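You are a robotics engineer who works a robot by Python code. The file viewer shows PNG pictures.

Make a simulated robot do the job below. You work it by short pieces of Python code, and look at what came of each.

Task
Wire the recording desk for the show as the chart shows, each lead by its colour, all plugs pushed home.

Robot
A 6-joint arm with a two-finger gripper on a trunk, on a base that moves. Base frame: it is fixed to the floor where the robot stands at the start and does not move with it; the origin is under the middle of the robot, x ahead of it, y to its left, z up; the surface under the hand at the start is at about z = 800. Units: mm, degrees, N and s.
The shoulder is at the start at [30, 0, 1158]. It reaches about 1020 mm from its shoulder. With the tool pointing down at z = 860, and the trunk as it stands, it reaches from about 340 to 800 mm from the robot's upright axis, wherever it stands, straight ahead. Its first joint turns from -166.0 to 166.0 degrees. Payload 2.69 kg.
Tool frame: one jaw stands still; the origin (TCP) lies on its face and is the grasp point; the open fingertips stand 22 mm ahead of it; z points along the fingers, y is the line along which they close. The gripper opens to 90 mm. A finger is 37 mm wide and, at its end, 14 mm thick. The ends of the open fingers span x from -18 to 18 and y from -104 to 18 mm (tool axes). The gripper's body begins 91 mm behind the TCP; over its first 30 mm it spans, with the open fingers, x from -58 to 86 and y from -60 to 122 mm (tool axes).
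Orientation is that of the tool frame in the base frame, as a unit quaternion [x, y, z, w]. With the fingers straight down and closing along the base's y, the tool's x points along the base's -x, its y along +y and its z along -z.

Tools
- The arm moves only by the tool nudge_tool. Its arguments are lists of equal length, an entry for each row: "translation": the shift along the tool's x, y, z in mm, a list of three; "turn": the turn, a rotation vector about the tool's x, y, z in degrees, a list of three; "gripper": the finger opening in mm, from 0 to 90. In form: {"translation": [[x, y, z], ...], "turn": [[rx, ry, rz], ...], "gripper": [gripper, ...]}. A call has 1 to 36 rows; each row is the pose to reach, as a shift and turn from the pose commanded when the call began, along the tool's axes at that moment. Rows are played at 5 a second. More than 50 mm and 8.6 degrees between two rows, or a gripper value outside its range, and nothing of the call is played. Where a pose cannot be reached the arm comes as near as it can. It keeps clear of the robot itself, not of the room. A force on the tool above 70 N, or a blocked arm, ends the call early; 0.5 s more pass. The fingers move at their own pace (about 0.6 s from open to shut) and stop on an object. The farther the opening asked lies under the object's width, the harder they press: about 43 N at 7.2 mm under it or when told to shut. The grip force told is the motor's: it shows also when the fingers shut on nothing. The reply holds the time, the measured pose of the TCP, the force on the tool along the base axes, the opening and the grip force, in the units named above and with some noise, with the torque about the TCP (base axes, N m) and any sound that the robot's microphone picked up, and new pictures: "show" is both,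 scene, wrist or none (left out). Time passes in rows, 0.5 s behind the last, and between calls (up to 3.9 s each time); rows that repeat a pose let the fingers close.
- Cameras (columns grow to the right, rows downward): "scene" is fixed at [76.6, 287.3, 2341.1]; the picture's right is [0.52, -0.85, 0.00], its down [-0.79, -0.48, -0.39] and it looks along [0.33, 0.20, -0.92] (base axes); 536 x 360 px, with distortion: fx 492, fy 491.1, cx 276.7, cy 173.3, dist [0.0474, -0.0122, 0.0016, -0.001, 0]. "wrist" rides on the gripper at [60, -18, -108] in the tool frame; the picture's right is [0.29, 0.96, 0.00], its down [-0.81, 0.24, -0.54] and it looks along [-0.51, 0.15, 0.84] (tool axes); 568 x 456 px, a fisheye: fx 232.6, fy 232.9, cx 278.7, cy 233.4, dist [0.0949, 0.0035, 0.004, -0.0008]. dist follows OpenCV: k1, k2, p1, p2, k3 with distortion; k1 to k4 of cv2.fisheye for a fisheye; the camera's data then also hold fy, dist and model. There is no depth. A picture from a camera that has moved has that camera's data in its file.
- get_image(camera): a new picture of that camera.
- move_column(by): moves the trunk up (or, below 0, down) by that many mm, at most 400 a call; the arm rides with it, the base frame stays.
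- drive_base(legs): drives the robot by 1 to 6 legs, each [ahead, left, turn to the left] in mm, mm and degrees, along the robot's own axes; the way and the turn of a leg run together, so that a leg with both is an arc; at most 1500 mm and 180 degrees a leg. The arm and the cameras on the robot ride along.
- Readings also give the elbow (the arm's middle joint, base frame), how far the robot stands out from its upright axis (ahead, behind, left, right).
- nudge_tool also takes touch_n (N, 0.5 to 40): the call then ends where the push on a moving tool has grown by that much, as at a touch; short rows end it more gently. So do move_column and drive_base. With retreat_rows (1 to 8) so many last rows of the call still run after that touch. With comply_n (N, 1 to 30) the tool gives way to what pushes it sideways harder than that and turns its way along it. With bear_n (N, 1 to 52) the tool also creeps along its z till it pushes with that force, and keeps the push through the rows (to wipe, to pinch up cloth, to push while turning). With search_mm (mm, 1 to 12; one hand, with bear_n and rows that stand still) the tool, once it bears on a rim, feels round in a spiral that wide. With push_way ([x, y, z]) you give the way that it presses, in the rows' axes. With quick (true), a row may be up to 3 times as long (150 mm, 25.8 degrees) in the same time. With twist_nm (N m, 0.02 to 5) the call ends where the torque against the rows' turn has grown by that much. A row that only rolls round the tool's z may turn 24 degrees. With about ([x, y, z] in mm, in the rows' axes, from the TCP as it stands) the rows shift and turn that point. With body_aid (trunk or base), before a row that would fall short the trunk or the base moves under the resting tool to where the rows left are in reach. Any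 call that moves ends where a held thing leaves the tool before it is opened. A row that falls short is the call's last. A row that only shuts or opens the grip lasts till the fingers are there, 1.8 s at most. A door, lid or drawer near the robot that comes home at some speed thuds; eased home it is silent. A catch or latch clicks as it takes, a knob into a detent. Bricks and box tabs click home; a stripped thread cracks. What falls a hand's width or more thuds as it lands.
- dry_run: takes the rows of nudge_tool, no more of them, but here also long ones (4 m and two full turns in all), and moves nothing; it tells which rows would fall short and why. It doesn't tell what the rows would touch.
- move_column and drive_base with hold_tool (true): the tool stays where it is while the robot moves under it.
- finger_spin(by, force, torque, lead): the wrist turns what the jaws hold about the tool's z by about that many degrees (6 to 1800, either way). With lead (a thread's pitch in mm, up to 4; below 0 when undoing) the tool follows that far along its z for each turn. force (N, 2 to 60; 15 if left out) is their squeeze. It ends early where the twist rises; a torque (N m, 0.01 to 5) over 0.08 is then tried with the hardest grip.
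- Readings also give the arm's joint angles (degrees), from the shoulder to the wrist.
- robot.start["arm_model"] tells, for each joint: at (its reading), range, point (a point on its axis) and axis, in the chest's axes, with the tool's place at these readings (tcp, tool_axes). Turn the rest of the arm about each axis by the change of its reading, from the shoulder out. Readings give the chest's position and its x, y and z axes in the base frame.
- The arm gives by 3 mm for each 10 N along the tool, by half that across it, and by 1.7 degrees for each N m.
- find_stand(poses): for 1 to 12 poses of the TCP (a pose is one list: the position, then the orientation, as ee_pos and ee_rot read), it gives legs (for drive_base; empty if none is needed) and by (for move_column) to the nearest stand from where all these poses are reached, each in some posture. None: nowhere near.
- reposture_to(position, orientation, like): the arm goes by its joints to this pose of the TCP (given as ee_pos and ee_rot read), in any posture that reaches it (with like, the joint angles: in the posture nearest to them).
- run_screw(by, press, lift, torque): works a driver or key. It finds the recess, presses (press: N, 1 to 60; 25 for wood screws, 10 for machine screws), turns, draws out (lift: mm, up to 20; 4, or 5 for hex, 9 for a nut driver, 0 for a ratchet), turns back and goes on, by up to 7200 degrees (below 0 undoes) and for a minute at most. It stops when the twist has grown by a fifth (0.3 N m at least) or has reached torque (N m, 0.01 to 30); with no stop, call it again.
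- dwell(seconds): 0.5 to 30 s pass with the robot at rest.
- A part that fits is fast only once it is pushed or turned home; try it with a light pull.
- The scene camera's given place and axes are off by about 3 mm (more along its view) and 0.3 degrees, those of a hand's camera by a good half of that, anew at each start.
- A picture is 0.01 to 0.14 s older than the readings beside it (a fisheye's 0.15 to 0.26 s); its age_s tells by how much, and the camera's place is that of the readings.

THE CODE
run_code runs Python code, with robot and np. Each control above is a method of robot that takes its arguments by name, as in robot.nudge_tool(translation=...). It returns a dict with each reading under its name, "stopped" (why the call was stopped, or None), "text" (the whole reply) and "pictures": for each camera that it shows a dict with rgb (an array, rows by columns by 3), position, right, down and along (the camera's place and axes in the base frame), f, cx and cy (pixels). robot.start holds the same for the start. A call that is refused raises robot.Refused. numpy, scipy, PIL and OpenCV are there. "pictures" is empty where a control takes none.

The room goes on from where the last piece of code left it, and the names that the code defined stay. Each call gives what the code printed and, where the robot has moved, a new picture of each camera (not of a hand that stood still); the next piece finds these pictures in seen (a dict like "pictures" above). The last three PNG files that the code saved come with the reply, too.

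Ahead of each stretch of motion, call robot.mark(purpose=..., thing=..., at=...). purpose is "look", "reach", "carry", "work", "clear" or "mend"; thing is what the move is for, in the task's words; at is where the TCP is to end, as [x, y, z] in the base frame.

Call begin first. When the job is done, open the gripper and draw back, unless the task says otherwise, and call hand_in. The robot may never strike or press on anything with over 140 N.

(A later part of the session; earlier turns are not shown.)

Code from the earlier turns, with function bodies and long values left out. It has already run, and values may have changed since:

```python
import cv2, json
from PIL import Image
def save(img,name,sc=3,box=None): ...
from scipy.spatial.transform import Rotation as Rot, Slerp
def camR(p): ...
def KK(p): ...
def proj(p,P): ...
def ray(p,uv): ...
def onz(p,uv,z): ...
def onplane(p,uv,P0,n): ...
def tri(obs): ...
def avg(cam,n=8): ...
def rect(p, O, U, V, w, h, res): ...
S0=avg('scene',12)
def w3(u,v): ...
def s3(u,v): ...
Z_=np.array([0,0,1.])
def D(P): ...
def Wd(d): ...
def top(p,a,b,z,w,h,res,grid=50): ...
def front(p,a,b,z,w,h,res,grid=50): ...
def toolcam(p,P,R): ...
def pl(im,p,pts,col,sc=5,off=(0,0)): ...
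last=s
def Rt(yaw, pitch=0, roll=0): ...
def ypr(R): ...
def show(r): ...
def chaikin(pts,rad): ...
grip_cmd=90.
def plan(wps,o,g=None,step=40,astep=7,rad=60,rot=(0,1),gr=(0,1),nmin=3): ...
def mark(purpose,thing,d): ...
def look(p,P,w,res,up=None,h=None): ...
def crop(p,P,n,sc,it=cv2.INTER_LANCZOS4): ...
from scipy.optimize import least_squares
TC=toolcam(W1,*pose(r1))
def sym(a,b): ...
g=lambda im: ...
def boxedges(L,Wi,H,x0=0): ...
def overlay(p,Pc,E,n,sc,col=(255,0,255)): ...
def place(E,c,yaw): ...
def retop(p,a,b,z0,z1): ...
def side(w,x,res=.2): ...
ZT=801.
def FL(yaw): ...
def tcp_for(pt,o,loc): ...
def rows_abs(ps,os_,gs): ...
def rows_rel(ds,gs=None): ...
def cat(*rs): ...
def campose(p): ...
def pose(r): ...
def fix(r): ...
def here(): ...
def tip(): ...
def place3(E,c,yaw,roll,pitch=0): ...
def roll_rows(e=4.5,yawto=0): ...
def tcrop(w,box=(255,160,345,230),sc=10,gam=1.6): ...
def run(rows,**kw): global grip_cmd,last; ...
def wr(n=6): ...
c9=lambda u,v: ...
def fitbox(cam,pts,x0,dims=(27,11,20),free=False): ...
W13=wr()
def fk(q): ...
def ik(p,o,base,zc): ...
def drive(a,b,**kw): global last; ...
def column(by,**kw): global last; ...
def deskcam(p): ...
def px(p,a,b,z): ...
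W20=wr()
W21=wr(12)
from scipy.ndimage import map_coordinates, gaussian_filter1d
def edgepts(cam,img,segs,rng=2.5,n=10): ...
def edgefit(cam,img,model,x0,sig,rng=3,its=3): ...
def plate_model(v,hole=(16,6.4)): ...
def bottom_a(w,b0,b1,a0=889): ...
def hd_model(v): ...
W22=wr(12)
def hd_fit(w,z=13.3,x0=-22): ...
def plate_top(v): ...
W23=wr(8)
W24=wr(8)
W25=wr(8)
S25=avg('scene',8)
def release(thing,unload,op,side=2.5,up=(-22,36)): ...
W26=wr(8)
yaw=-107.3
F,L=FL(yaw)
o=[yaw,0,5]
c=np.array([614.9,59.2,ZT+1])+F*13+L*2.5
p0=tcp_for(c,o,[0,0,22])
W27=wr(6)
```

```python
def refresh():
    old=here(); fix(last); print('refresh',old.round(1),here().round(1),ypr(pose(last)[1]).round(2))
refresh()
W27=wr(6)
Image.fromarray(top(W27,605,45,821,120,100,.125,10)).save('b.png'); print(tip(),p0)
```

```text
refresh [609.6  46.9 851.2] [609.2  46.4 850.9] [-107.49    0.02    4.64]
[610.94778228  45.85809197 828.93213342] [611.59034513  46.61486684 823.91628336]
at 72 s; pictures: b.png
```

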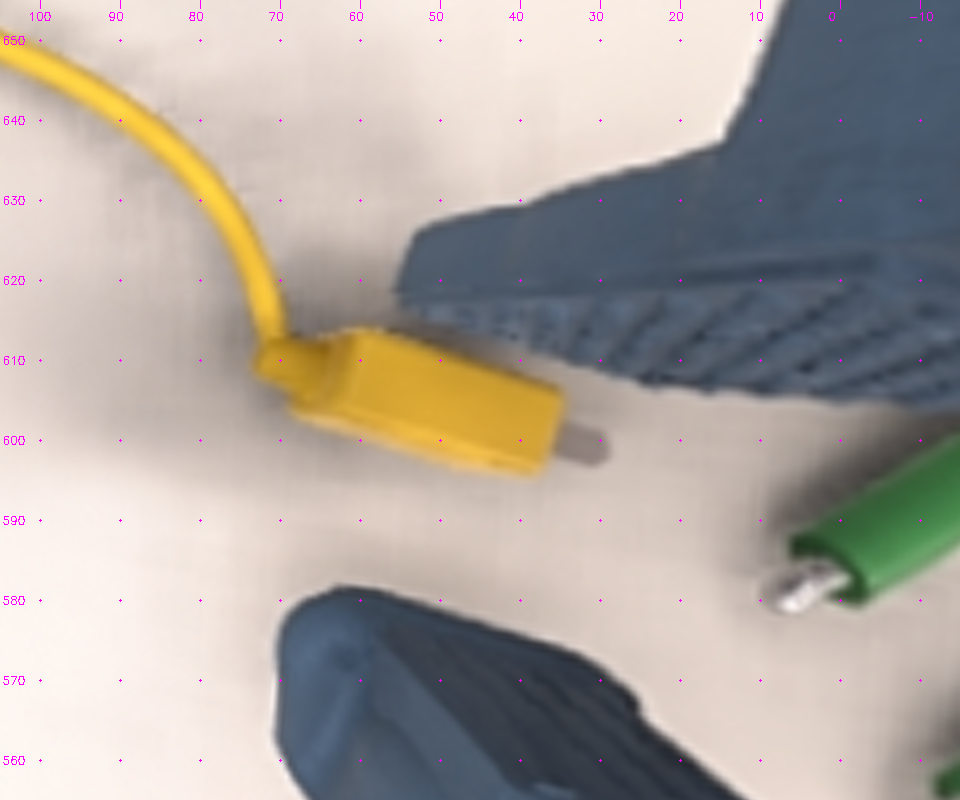

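```python
def down_grip(p0,o,L,op=22):
    h=here(); ps=[p0+L*1.5+Z_*(h[2]-p0[2]-2),p0+L*1.5+Z_*19,p0+L*1.2+Z_*13,p0+L*.8+Z_*8,p0+L*.4+Z_*4]+[p0+Z_*z for z in np.arange(2,-4.1,-.8)]
    run(rows_abs(ps,[o]*len(ps),[grip_cmd]*3+[op]*(len(ps)-3)),touch_n=2.5); print(tip())
    assert tip()[2]<ZT+2.5
    d=Z_*1.2
    run(rows_rel([d,d,d,d],[17,13,0,0]))
c=np.array([614.6,59.2,ZT+1])+F*13+L*2.5; p0=tcp_for(c,o,[0,0,22])
down_grip(p0,o,L)
W28=wr()
Image.fromarray(np.hstack([tcrop(w,(190,140,350,280),6,.8) for w in(W13,W28)])).save('b.png')
```

```text
resid [ 1.8 -0.5  2. ] [ 2.4 -1.5  2. ]
t 74.8 desk [612.   46.3 821. ] ypr [-107.11   -0.11    5.08] F [ 0.2 -0.1 -0.2] T [ 0.01 -0.01 -0.01] open 21.8 0.1 stop None J [-14.5, 26.1, 0.0, 132.9, -4.6, 16.0, 105.8]
    ["joints allow a turn about the tool's z of: [70.0, -280.0]"]
[613.85933756  45.65750128 799.09231017]
  resid [ 1.7 -1.4 -0.1] [ 1.5 -1.5  0.5]
t 75.9 desk [612.6  45.8 822.3] ypr [-107.15   -0.15    5.14] F [ 0.  -0.2  1. ] T [ 0.04 -0.    0.04] open 10.7 38.4 stop None J [-14.4, 26.0, 0.0, 133.1, -4.4, 15.7, 105.8]
    ['mean force: [0.08, -0.36, 0.48]', "joints allow a turn about the tool's z of: [70.0, -280.0]"]
at 76 s; pictures: scene, wrist, b.png
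```

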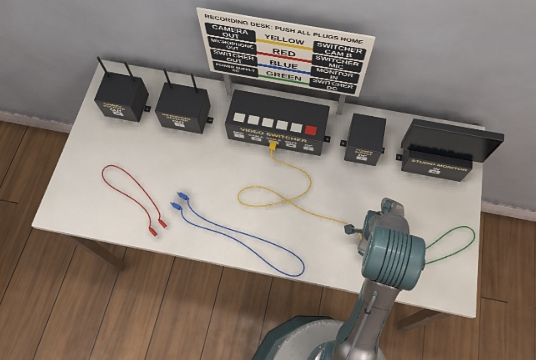

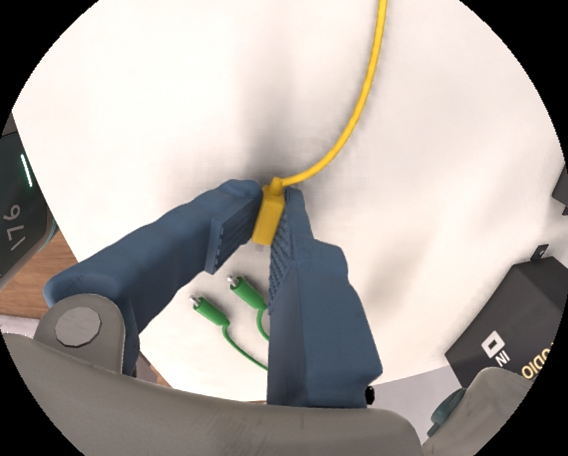

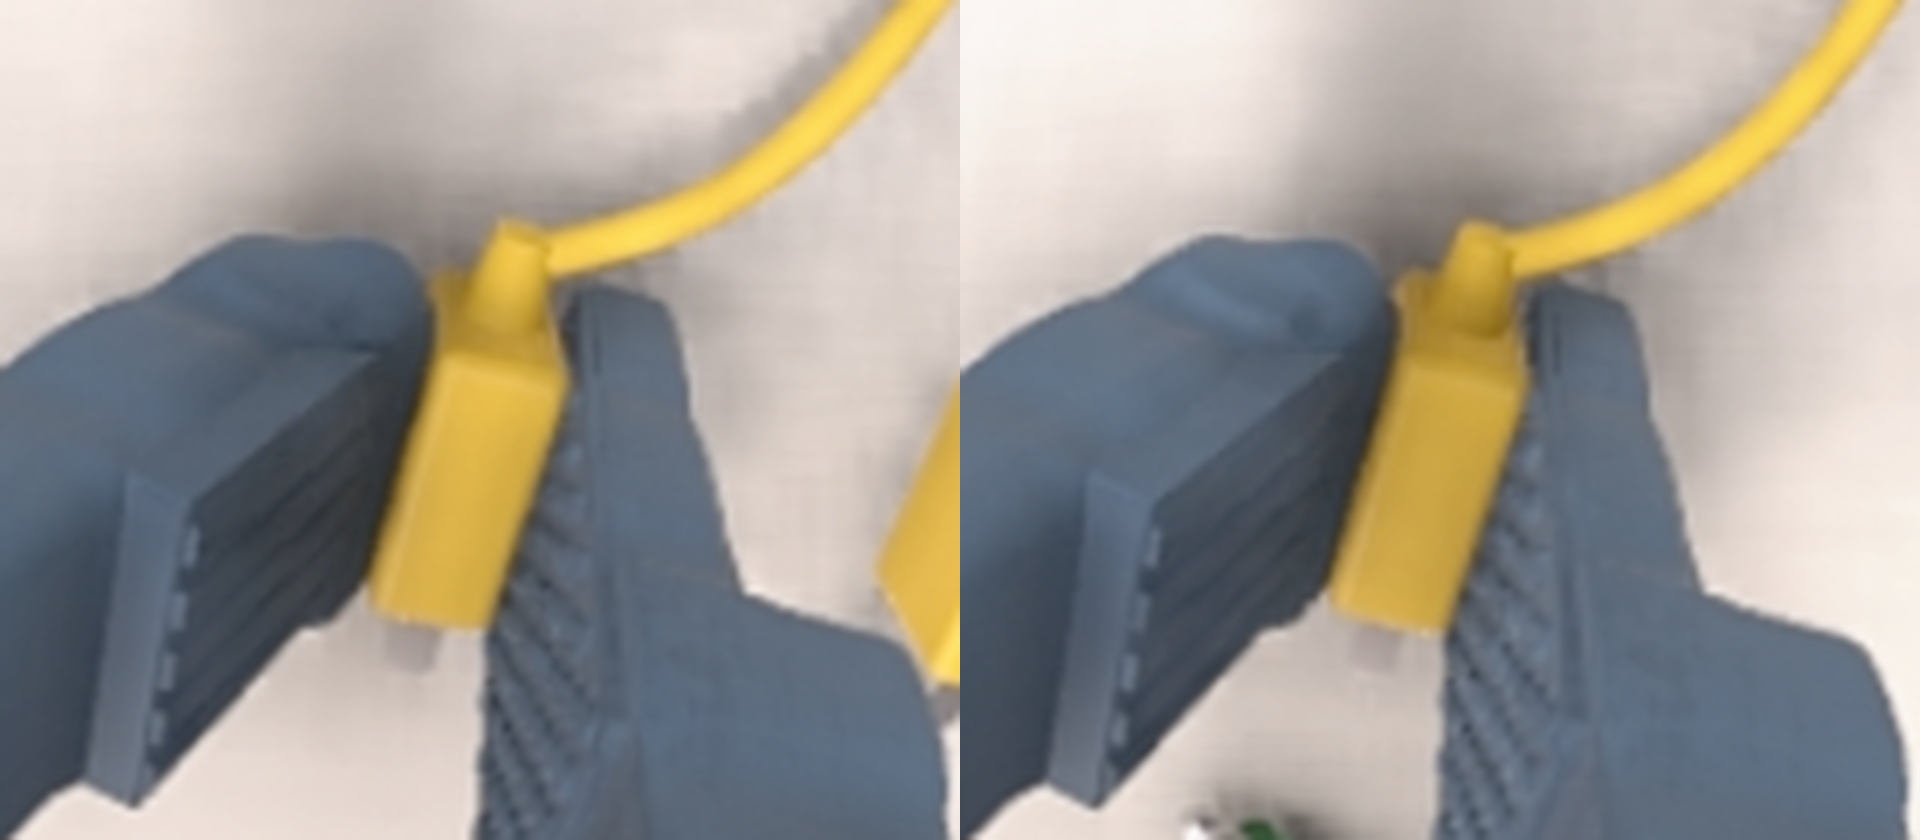

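```python
tgt=[902,142,938]
mark('carry','second yellow plug to the top of the power supply',[902,142,933])
h=here()
run(plan([h+[5,8,60],[780,110,990],[902,142,995],tgt],[0,0,2],0,step=35,rad=45,rot=(.05,.8)))
run(rows_rel([-Z_*h for h in np.arange(1,10.1,.7)]),touch_n=2); print(tip())
W29=wr()
Image.fromarray(g(top(W29,900,150,911,120,100,.125,10))).save('b.png')
```

```text
resid [0.8 0.8 0.8] [0.7 1.7 1.1]
t 80.8 desk [902.3 142.4 938.3] ypr [-0.03 -0.    2.17] F [-0.6  0.7 -0.3] T [-0.02 -0.02  0.01] open 10.7 37.8 stop None J [-23.6, 48.7, 0.0, 63.9, 2.6, 67.2, 2.7]
    ["joints allow a turn about the tool's z of: [170.0, -170.0]"]
t 83.7 desk [904.4 143.4 932.3] ypr [-0.04  0.04  2.33] F [-0.8 -0.4 -0.4] T [-0.   -0.03  0.02] open 10.7 37.9 stop stopped in row 12: the force on the tool changed by as much as was asked; the commanded pose now lies on the row's line, as far along as the tool got J [-23.5, 49.3, 0.0, 63.7, 2.6, 66.7, 2.7]
    ["joints allow a turn about the tool's z of: [170.0, -170.0]", "stopped in row 12: the force on the tool changed by as much as was asked; the commanded pose now lies on the row's line, as far along as the tool got"]
[904.33969288 144.29494616 910.29899726]
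at 84 s; pictures: scene, wrist, b.png
```

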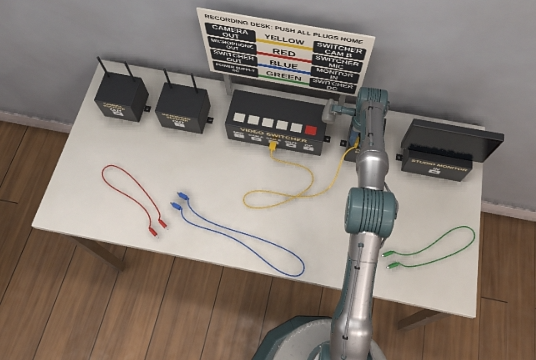

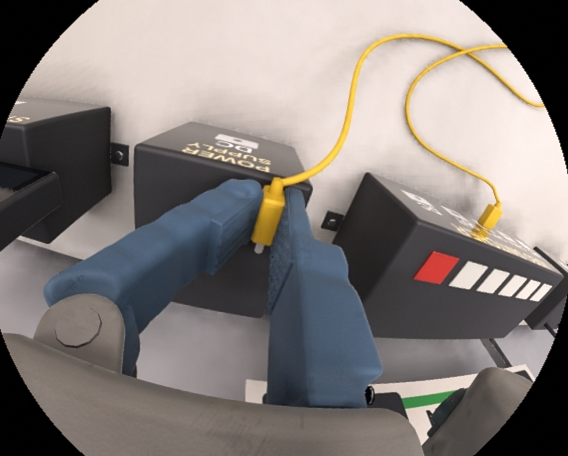

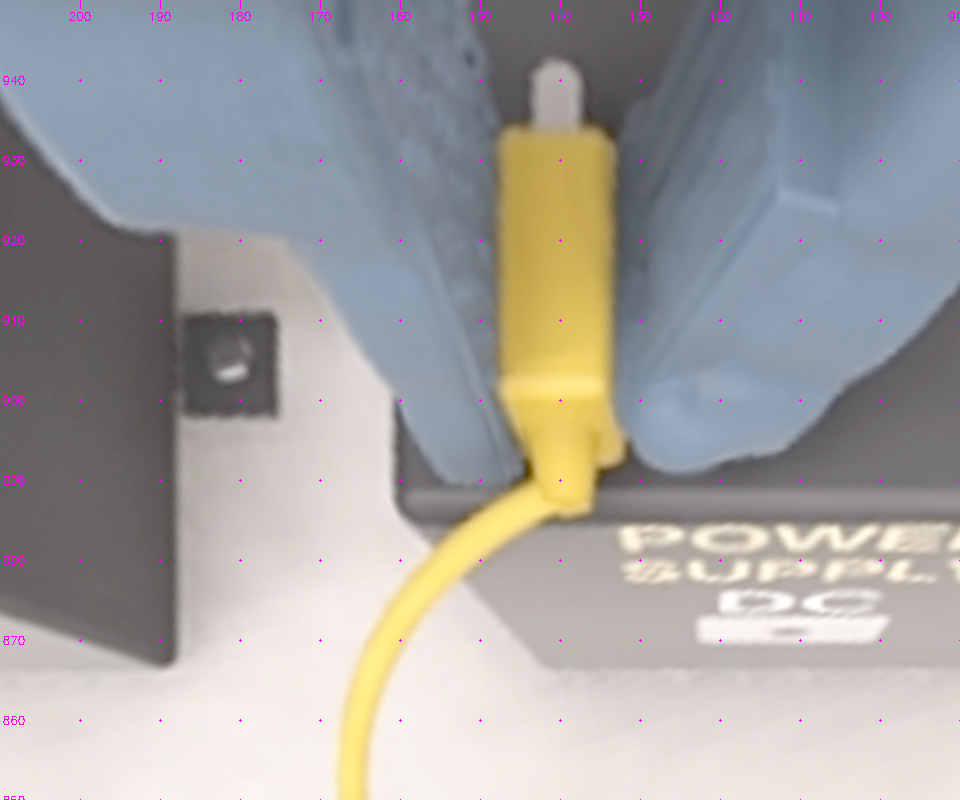

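```python
def laydown(thing,corr):
    c=np.array([corr[0],corr[1],0.])
    ds=[c*.5+[0,0,.8],c+[0,0,.8]] if np.abs(c).max()>.9 else []
    gs=[0]*len(ds)+[15,16,20,24,28,32,32,32,32,32]
    ds+=[c+q for q in[[0,0,.8],[0,1,1.5],[0,4,1.8],[0,8,1.8],[0,12,1.8],[0,16,1.8],[0,19.5,1.8],[0,22,1.6],[0,23.3,0],[0,23.5,-1.5]]]
    mark('work',thing,here()+ds[-1]); run(rows_rel(ds,gs))
laydown('lay the second yellow plug flat',(-3,-2.3))
W30=wr()
Image.fromarray(g(top(W30,900,150,911,120,100,.125,10))).save('b.png')
```

```text
resid [ 0.4 -0.  -0.2] [-1.  -0.2  0.8]
t 86.7 desk [901.3 164.6 930.9] ypr [-0.05  0.04  2.2 ] F [0.4 0.1 0. ] T [ 0.04 -0.03 -0.03] open 31.7 0.1 stop None J [-25.4, 49.1, 0.0, 64.4, 2.2, 66.2, 4.6]
    ["joints allow a turn about the tool's z of: [160.0, -170.0]"]
at 87 s; pictures: scene, wrist, b.png
```

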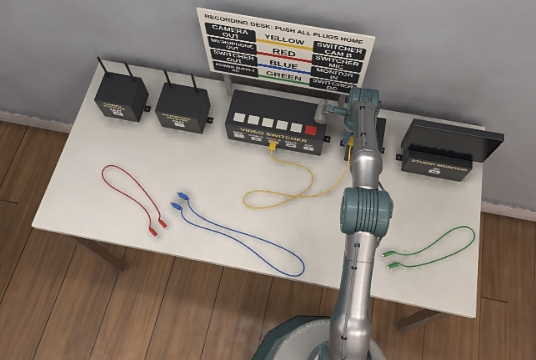

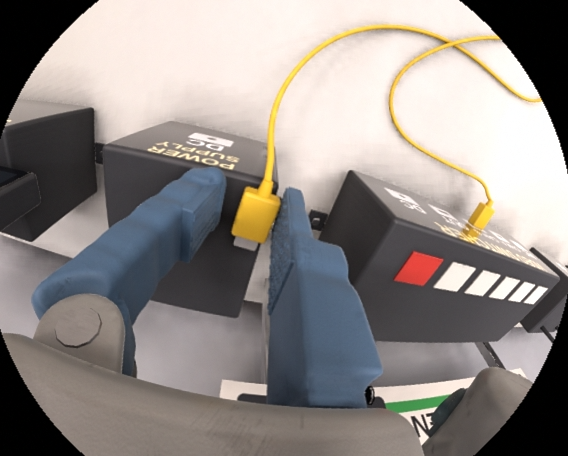

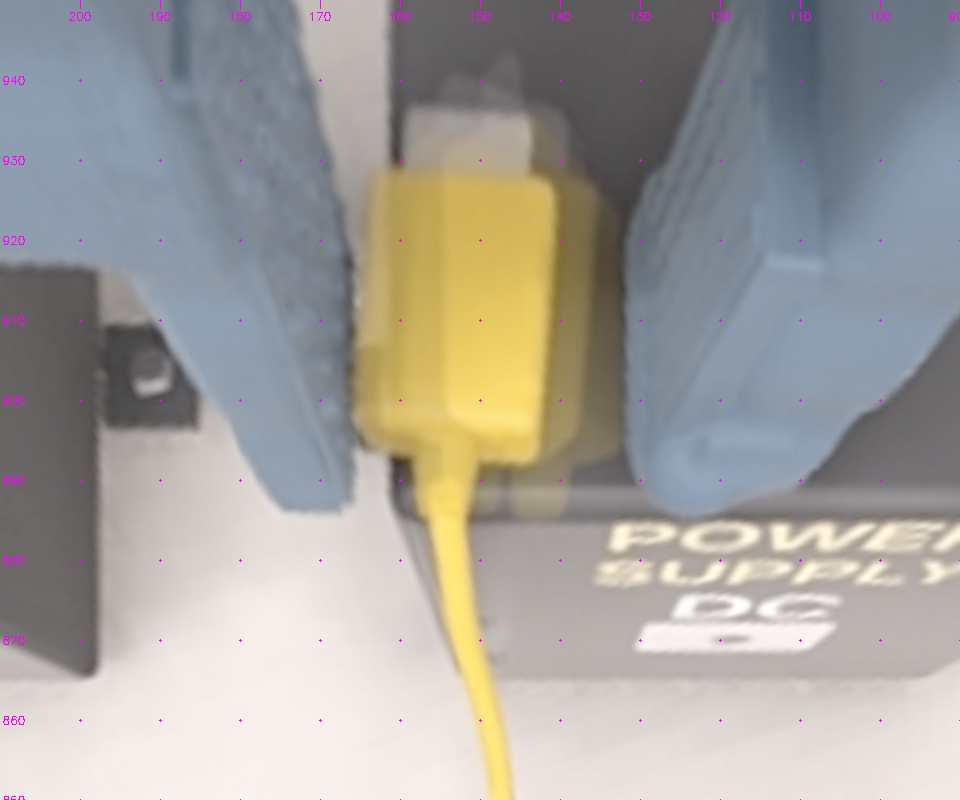

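```python
W30=wr()
def flat_front(w):
    P,R=w['P'],w['R']; im=top(w,915,151,921.5,10,30,.1,0).astype(float)
    c=np.abs(im[...,0]-im[...,2]).mean(1); i=np.argmax(np.gradient(gaussian_filter1d(c,5))); return 930-(i+.5)*.1
fa=flat_front(W30); print(fa,flat_front(W20))
assert 915<fa<925
def grip_flat(thing,fa):
    t=np.array([fa-22,164.3,929.9]); d=t-here(); mark('reach',thing,t)
    run(rows_rel([d*[.5,.5,0],d*[1,1,.3],d*[1,1,.7],d,d,d,d],[32,32,28.5,25,21.5,0,0]))
grip_flat('grip the second yellow plug across its width',fa)
W31=wr(); hd_fit(W31)
Image.fromarray(np.hstack([g(top(w,905,150,911,80,80,.1,10)) for w in(W30,W31)])).save('b.png')
```

```text
920.95 920.55
  resid [ 0.3 -1.8 -0.3] [-1.8 -2.4 -1.4]
t 89.3 desk [898.7 163.6 929.6] ypr [-0.1  -0.11  2.14] F [ 0.1 -0.7 -0.3] T [-0.03  0.04 -0.01] open 19.6 43.3 stop None J [-25.3, 48.5, 0.0, 65.8, 2.2, 65.2, 4.6]
    ['mean force: [-0.09, -0.14, 0.14]', "joints allow a turn about the tool's z of: [160.0, -170.0]"]
plug [-23.26 -10.19  13.3   -0.3   -0.05   2.21  29.65  21.09  10.12  15.19] 0.3
at 89 s; pictures: scene, wrist, b.png
```

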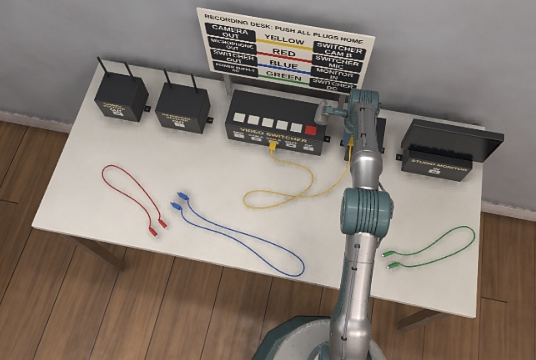

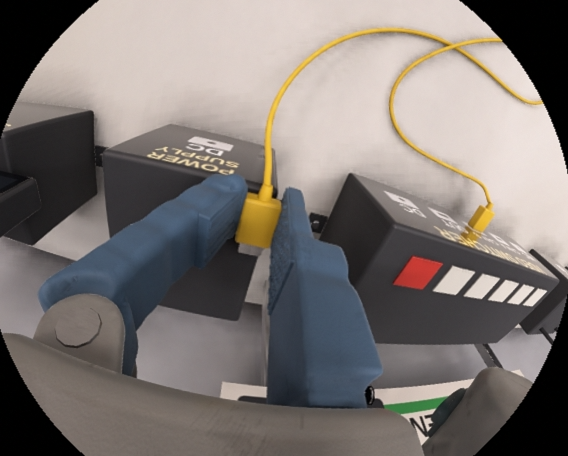

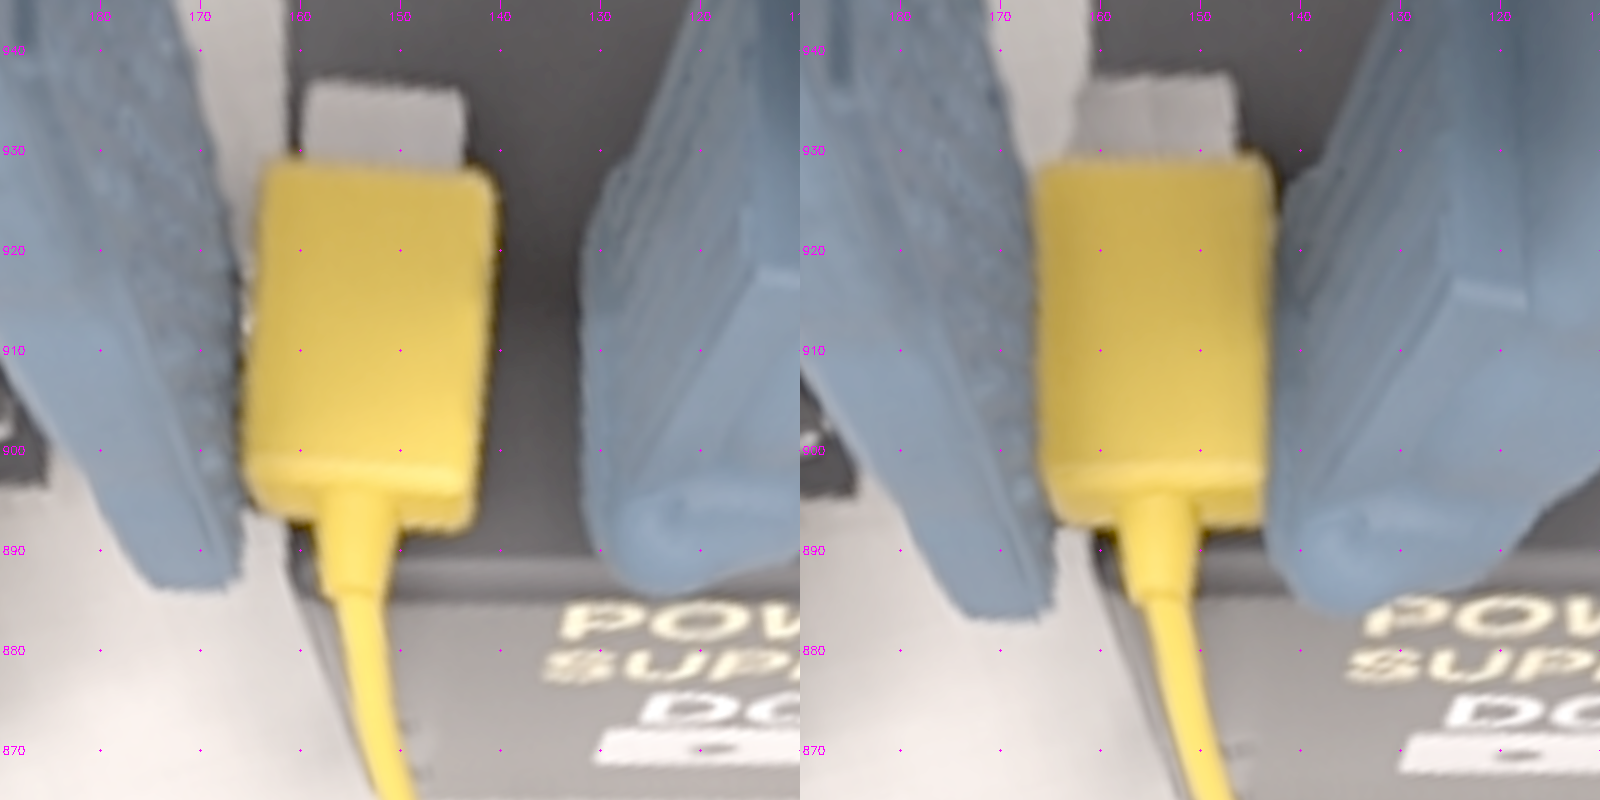

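```python
def hd_fit2(w,dims,x0=-22):
    v,e=edgefit(TC,w['rgb'],hd_model,[x0,-10.3,13,0,0,2]+list(dims),[9,9,5,.3,20,20,.01,.01,.01,.01]); print('plug',v[:6].round(2),round(e,2)); return v
for w in(W20,W21,W22,W31): hd_fit2(w,(28.8,20.5,9.0,14.7))
def ttop(w,z=8,res=.08):
    q=dict(TC); q['rgb']=w['rgb']; im=rect(q,[-8,-10,z],[0,-1,0],[1,0,0],34,64,res).copy()
    for x in range(-35,25,5):
        y=int((x+40)/res); cv2.line(im,(0,y),(20,y),(255,0,255),1); cv2.putText(im,str(x),(22,y+4),0,.4,(255,0,255))
    return im
Image.fromarray(np.hstack([ttop(w) for w in(W20,W21,W31,W30)])).save('a.png')
```

```text
plug [-21.7  -10.33  12.59  -0.4   -0.21   4.9 ] 0.39
plug [-23.05 -10.09  14.52  -0.18  -0.15   2.2 ] 0.28
plug [-22.49 -10.19  13.68  -0.08  -0.12   1.52] 0.26
plug [-21.48 -10.43  10.1   -0.09  -4.29   2.88] 0.31
at 89 s; pictures: a.png
```

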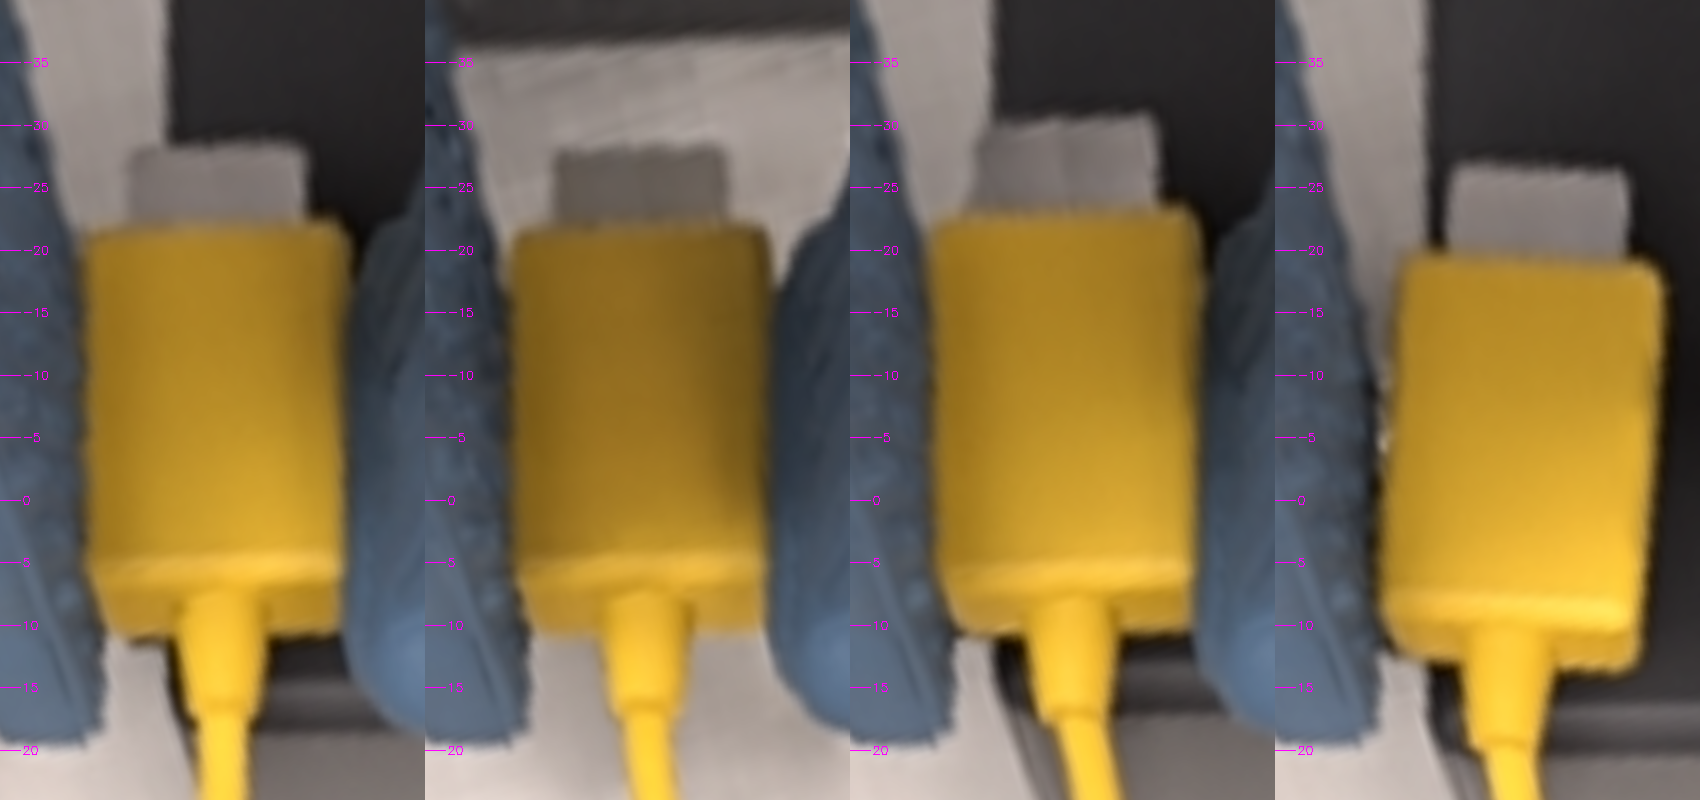

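```python
mark('carry','second yellow plug to camera OUT',[815,978,858])
run(plan([[895,164,955],[810,200,965],[790,330,955]],[0,0,2],0,step=35,rad=40))
drive(180,600)
S=avg('scene',3); save(S['rgb'],'a.png',4,(80,60,400,300))
```

```text
resid [-2.   0.2 -1.2] [-1.9 -1.  -0.9]
t 91.9 desk [789.3 329.9 954.6] ypr [-0.06 -0.13  2.04] F [ 0.3 -0.2 -0.8] T [0.01 0.01 0.  ] open 19.6 42.7 stop None J [-41.7, 37.1, 0.0, 83.2, 2.2, 58.5, 20.7]
    ["joints allow a turn about the tool's z of: [150.0, -190.0]"]
t 94.6 desk [788.9 811.4 953.2] ypr [-0.86 -0.21  2.09] F [-0.1  0.9 -1.3] T [-0.04 -0.02  0.02] open 19.6 43.3 stop None J [-41.6, 37.0, 0.0, 83.3, 2.2, 58.5, 20.6]
base [175.62523675 591.29189595   0.        ] [-37.2, 615.7, -0.5]
at 95 s; pictures: scene, wrist, a.png
```

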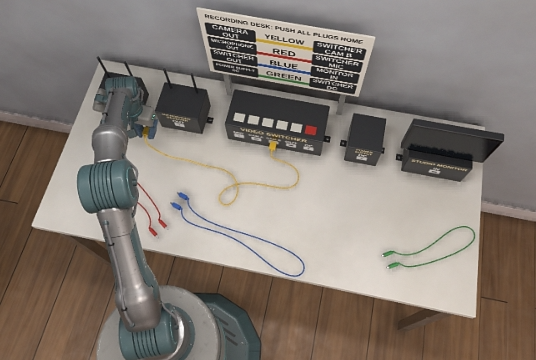

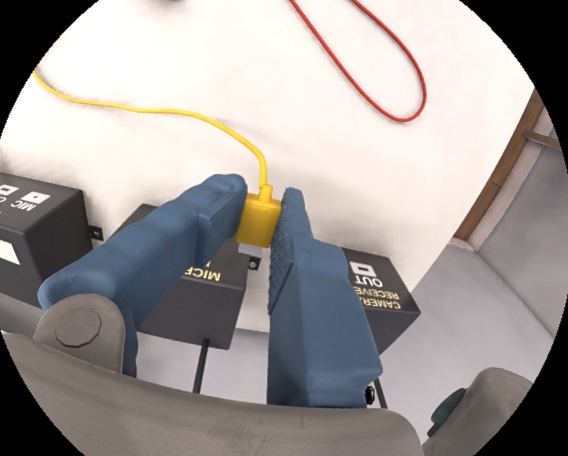

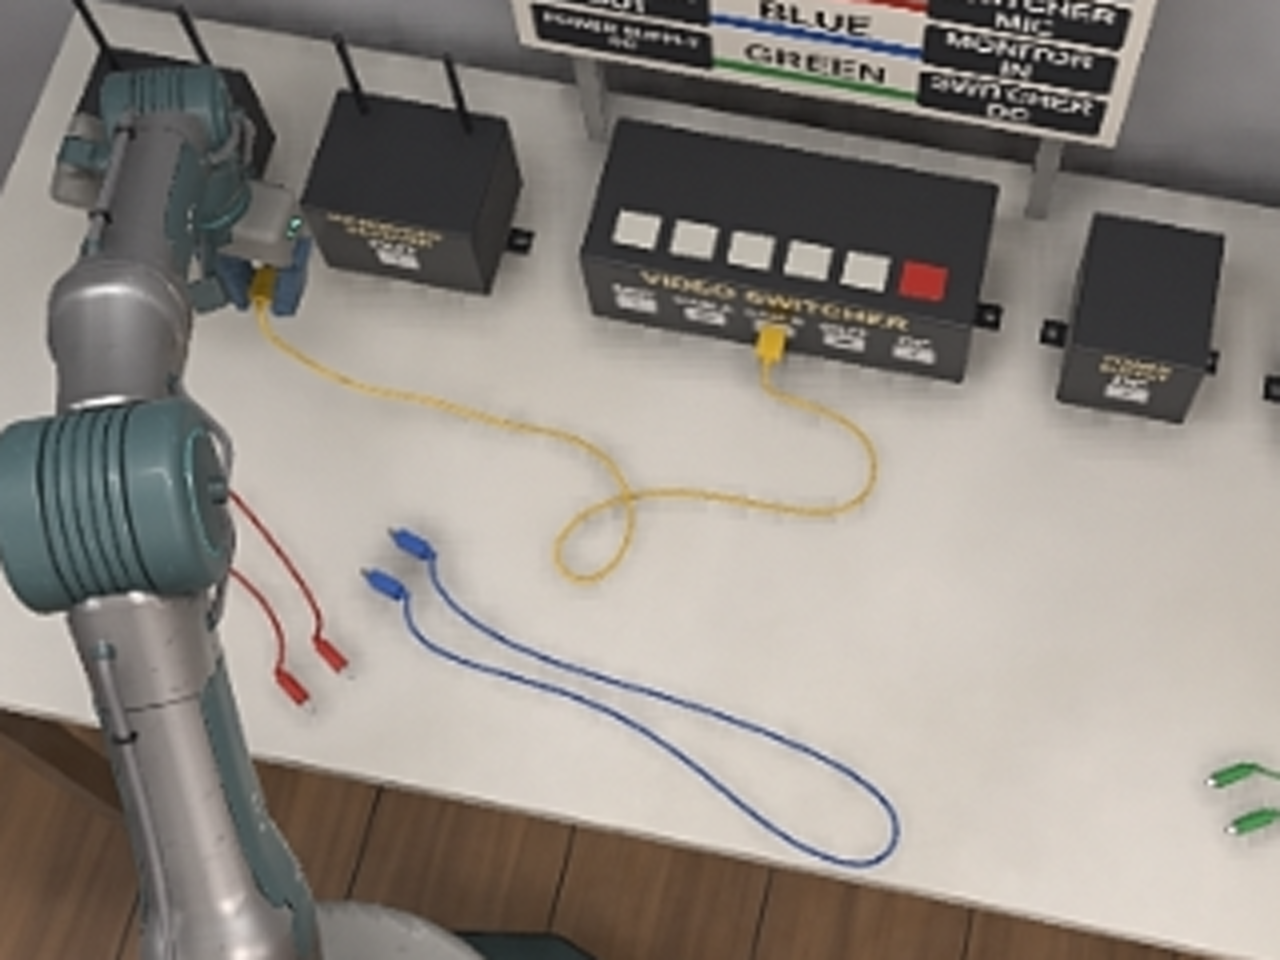

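```python
for b in(591,660): print(ik([872,978,856],[0,3,2],(175.6,b),1048))
print(robot.dry_run(**rows_abs([[812,978,858],[872,978,856]],[[0,3,2]]*2,[0,0]))['text'])
W32=wr(); hd_fit2(W32,(28.8,20.5,9.0,14.7))
Image.fromarray(front(W32,888,960,860,160,110,.2,10)).save('b.png')
def ikpath(pts,base,zc,q0=None):
    out=[]
    for p,o_ in pts:
        P=Wd(p)-Wd([base[0],base[1],zc]); R=Rt(*o_); az=np.degrees(np.arctan2(P[1],P[0]))
        def f(q):
            a,b=fk(q); return np.r_[a-P,300*Rot.from_matrix(b.T@R).as_rotvec()]
        r=least_squares(f,[-az,30,110,0,45,az-20-o_[0]] if q0 is None else q0); q0=r.x; out.append(np.r_[r.x,np.linalg.norm(r.fun)].round(0))
    return np.array(out)
for base_,zc in[((180,390),1048),((180,390),960),((20,560),1048),((20,560),960),((100,400),960)]:
    print(base_,zc); print(ikpath([([530,700,823],[61,0,7]),([450,700,823],[90,0,7]),([450,700,815],[90,0,0]),([450,700,812],[90,0,-10]),([450,700,810],[90,0,-15]),([450,700,808],[90,0,-20])],base_,zc)[[0,1,3,4,5]])
```

```text
(array([-50.,  81.,  12.,   3.,  88.,  30.]), np.float64(3.7))
(array([-45.,  67.,  42.,   3.,  74.,  24.]), np.float64(0.0))
every row is in reach
plug [-22.12 -10.23  10.77  -0.1   -5.93   0.95] 0.45
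(180, 390) 1048
[[-61.  33. 119.  13.  32. -31.   0.]
 [-70.  29. 126.  11.  29. -50.   0.]
 [-78.  28. 134. -33.  16.  -1.   0.]
 [-80.  28. 135. -56.  16.  24.   0.]
 [-83.  29. 137. -75.  18.  46.   0.]]
(180, 390) 960
[[-61.  23. 117.  10.  43. -27.   0.]
 [-70.  18. 124.   8.  42. -47.   0.]
 [-78.  16. 132. -18.  28. -17.   0.]
 [-80.  15. 134. -30.  26.  -3.   0.]
 [-83.  16. 136. -44.  26.  12.   0.]]
(20, 560) 1048
[[ -35.   38.  107.    7.   40.  -52.    0.]
 [ -39.   32.  120.    4.   35.  -74.    0.]
 [ -43.   29.  131.  -20.   11.  -48.    0.]
 [ -44.   29.  135.  -62.    7.   -5.    0.]
 [ -45.   29.  137. -117.    9.   51.    0.]]
(20, 560) 960
[[-35.  30. 105.   6.  51. -50.   0.]
 [-39.  22. 118.   3.  46. -73.   0.]
 [-43.  17. 130.  -9.  24. -59.   0.]
 [-44.  16. 133. -20.  18. -48.   0.]
 [-45.  15. 136. -40.  13. -27.   0.]]
(100, 400) 960
[[-55.  29. 106.   8.  48. -32.   0.]
 [-61.  24. 116.   6.  46. -53.   0.]
 [-68.  20. 125. -15.  29. -29.   0.]
 [-70.  19. 128. -27.  26. -17.   0.]
 [-72.  19. 130. -41.  24.  -1.   0.]]
at 95 s; pictures: scene, wrist, b.png
```

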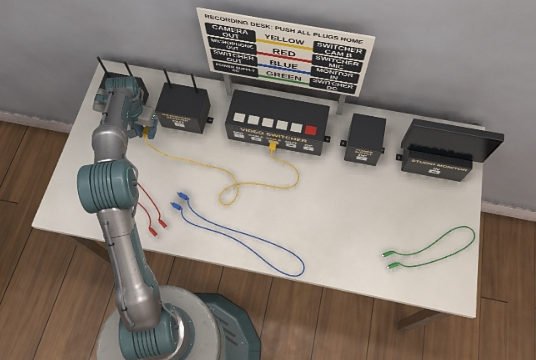

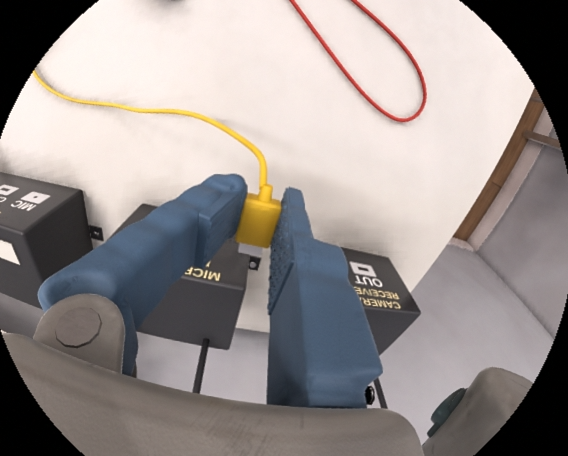

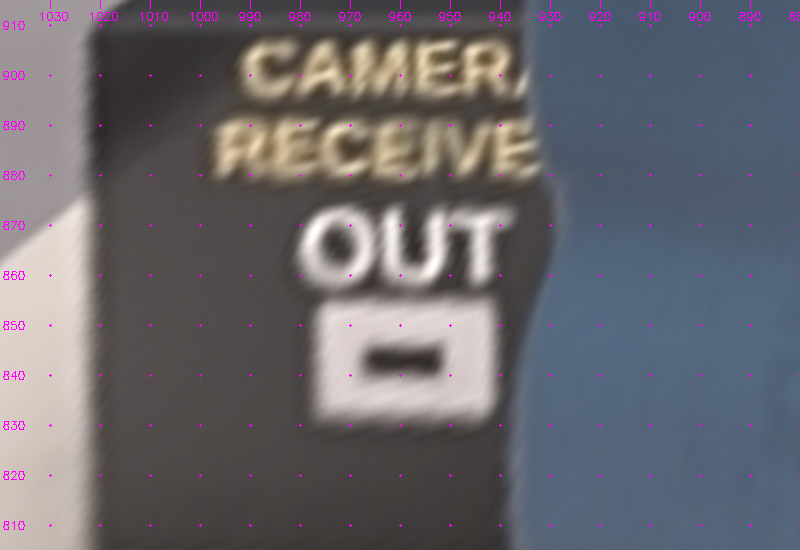

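```python
mark('carry','second yellow plug to camera OUT',[815,968,857])
drive(182,662)
run(plan([[815,968,945]],[0,3.5,2],0,step=30))
column(-88)
W33=wr(12); hd_fit2(W33,(28.8,20.5,9.0,14.7))
def sock(w,b,a0=888):
    ba=bottom_a(w,b-12,b+12,a0+1); print('bottom',ba); a=ba[0].mean()-2
    v,e=edgefit(deskcam(w),w['rgb'],plate_model,[a,b,845.5,35,23],[.001,9,9,9,9]); print('plate',v.round(2),round(e,2)); return v
sock(W21,406.5); sock(W33,958)
Image.fromarray(front(W33,887,958,835,100,90,.125,10)).save('b.png')
Image.fromarray(np.hstack([ttop(w) for w in(W21,W31,W32,W33)])).save('a.png')
```

```text
t 96.2 desk [796.4 884.9 952.7] ypr [-0.73 -0.32  1.99] F [ 0.7 -0.1 -0.1] T [ 0.04 -0.   -0.02] open 19.6 42.7 stop None J [-41.7, 37.1, 0.0, 83.2, 2.1, 58.6, 20.8]
base [186.02609116 660.50888973   0.        ] [-51.1, 684.3, -0.7]
  resid [ 0.  -0.1 -0. ] [-0.9 -0.  -0.9]
t 97.8 desk [814.8 968.  944.8] ypr [0.13 3.53 2.05] F [ 0.2  1.  -0.7] T [ 0.   -0.02 -0.01] open 19.6 43.5 stop None J [-47.2, 47.1, 0.0, 66.1, 3.7, 68.9, 24.9]
    ["joints allow a turn about the tool's z of: [140.0, -190.0]"]
t 99.4 desk [814.4 967.6 856.9] ypr [0.2  3.43 2.2 ] F [ 0.6  0.2 -0.2] T [ 0.01 -0.01 -0.01] open 19.6 43.6 stop None J [-47.2, 47.2, 0.0, 65.9, 3.7, 69.0, 24.9]
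plug [-22.34 -10.27  11.46  -0.27  -3.8    2.36] 0.28
bottom (array([889.92668114, 889.92373079]), np.float64(0.06949215295352763))
plate [887.93 406.43 846.06  34.8   22.73] 0.14
bottom (array([888.22470983, 888.10917966]), np.float64(0.08959202471046478))
plate [886.17 955.9  846.13  34.79  22.71] 0.09
at 99 s; pictures: scene, wrist, b.png, a.png
```

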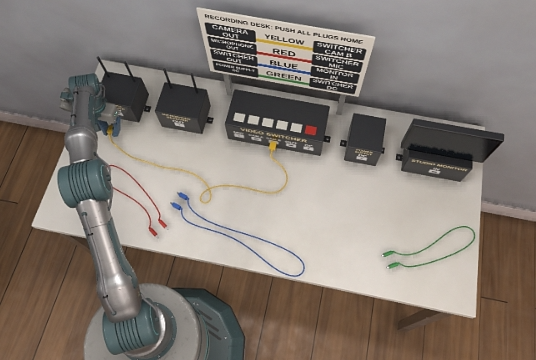

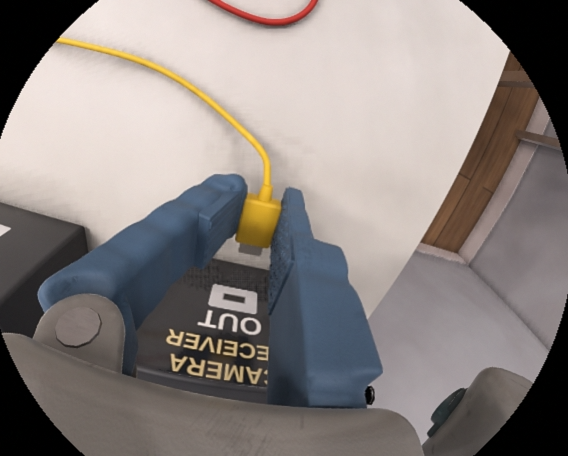

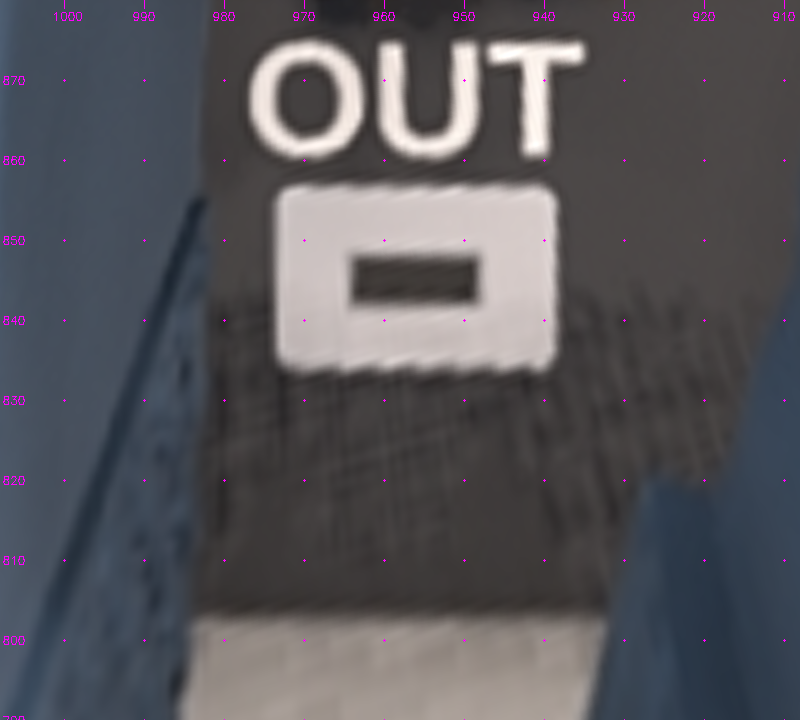

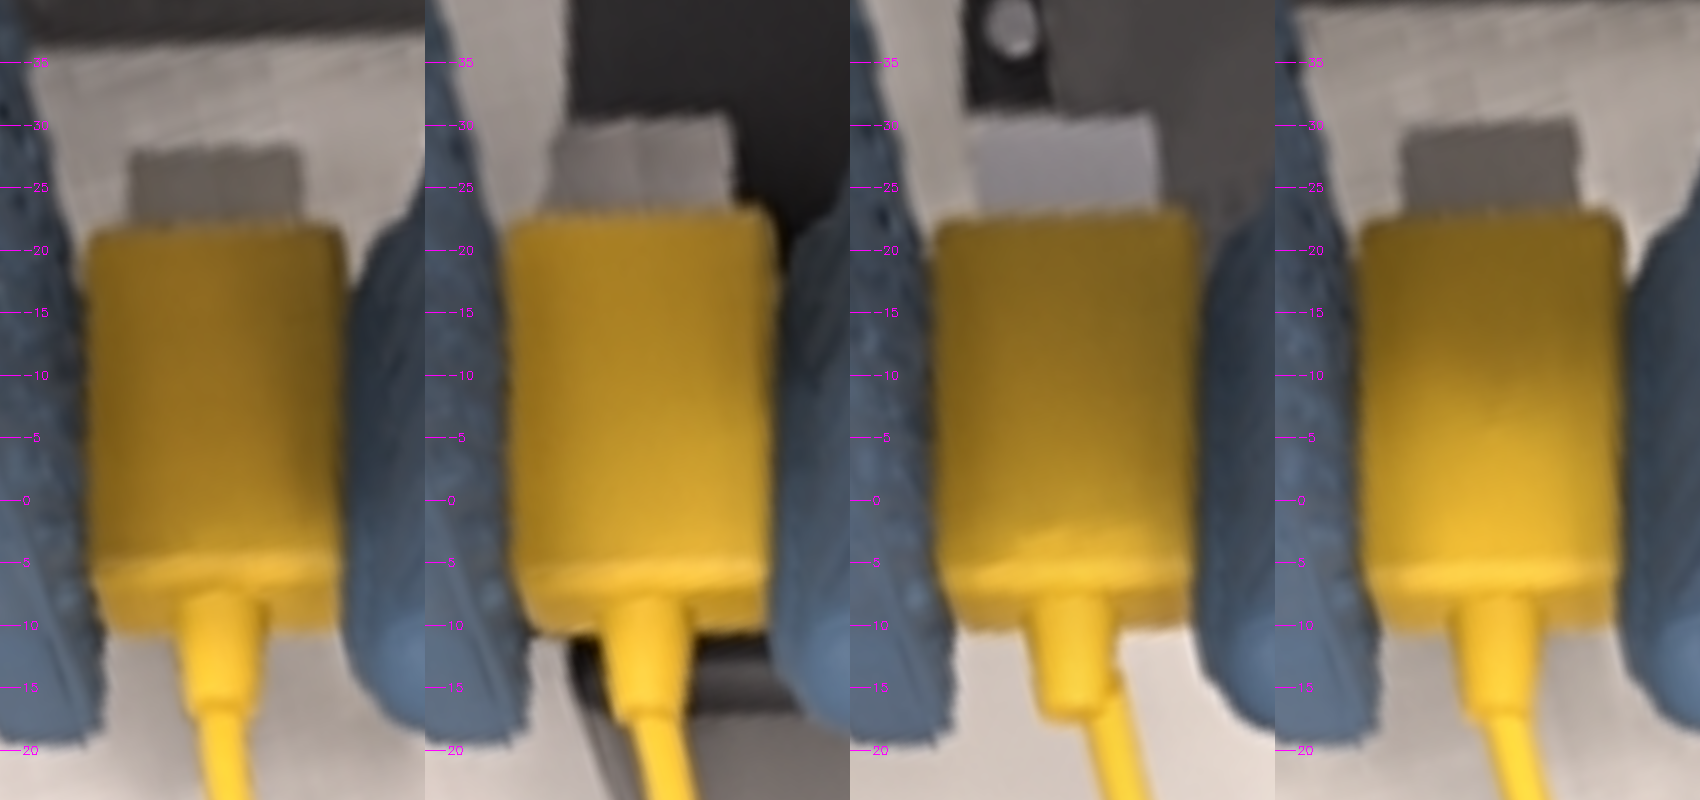

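```python
o=[0,3.7,2]; loc=[-21.7,-10.25,10.5]
tgt=tcp_for([885.7-12.5,955.9,844.4],o,loc)
mark('carry','second yellow plug to camera OUT',tgt)
run(plan([tgt],o,0,step=15))
W34=wr(12)
def cmp_front(pairs): return np.hstack([g(front(w,a,b,845,60,60,.08,5)) for w,a,b in pairs])
Image.fromarray(cmp_front([(W22,887.9,406.4),(W34,886.2,955.9)])).save('b.png')
```

```text
resid [ 0.8  1.8 -0.5] [-0.9 -0.1 -0.6]
t 101.0 desk [852.2 966.  856.4] ypr [-0.15  3.67  2.08] F [ 0.1  0.9 -1. ] T [0.04 0.01 0.  ] open 19.6 43.3 stop None J [-45.7, 53.2, 0.0, 54.3, 3.6, 74.8, 24.3]
    ["joints allow a turn about the tool's z of: [140.0, -190.0]"]
at 101 s; pictures: scene, wrist, b.png
```

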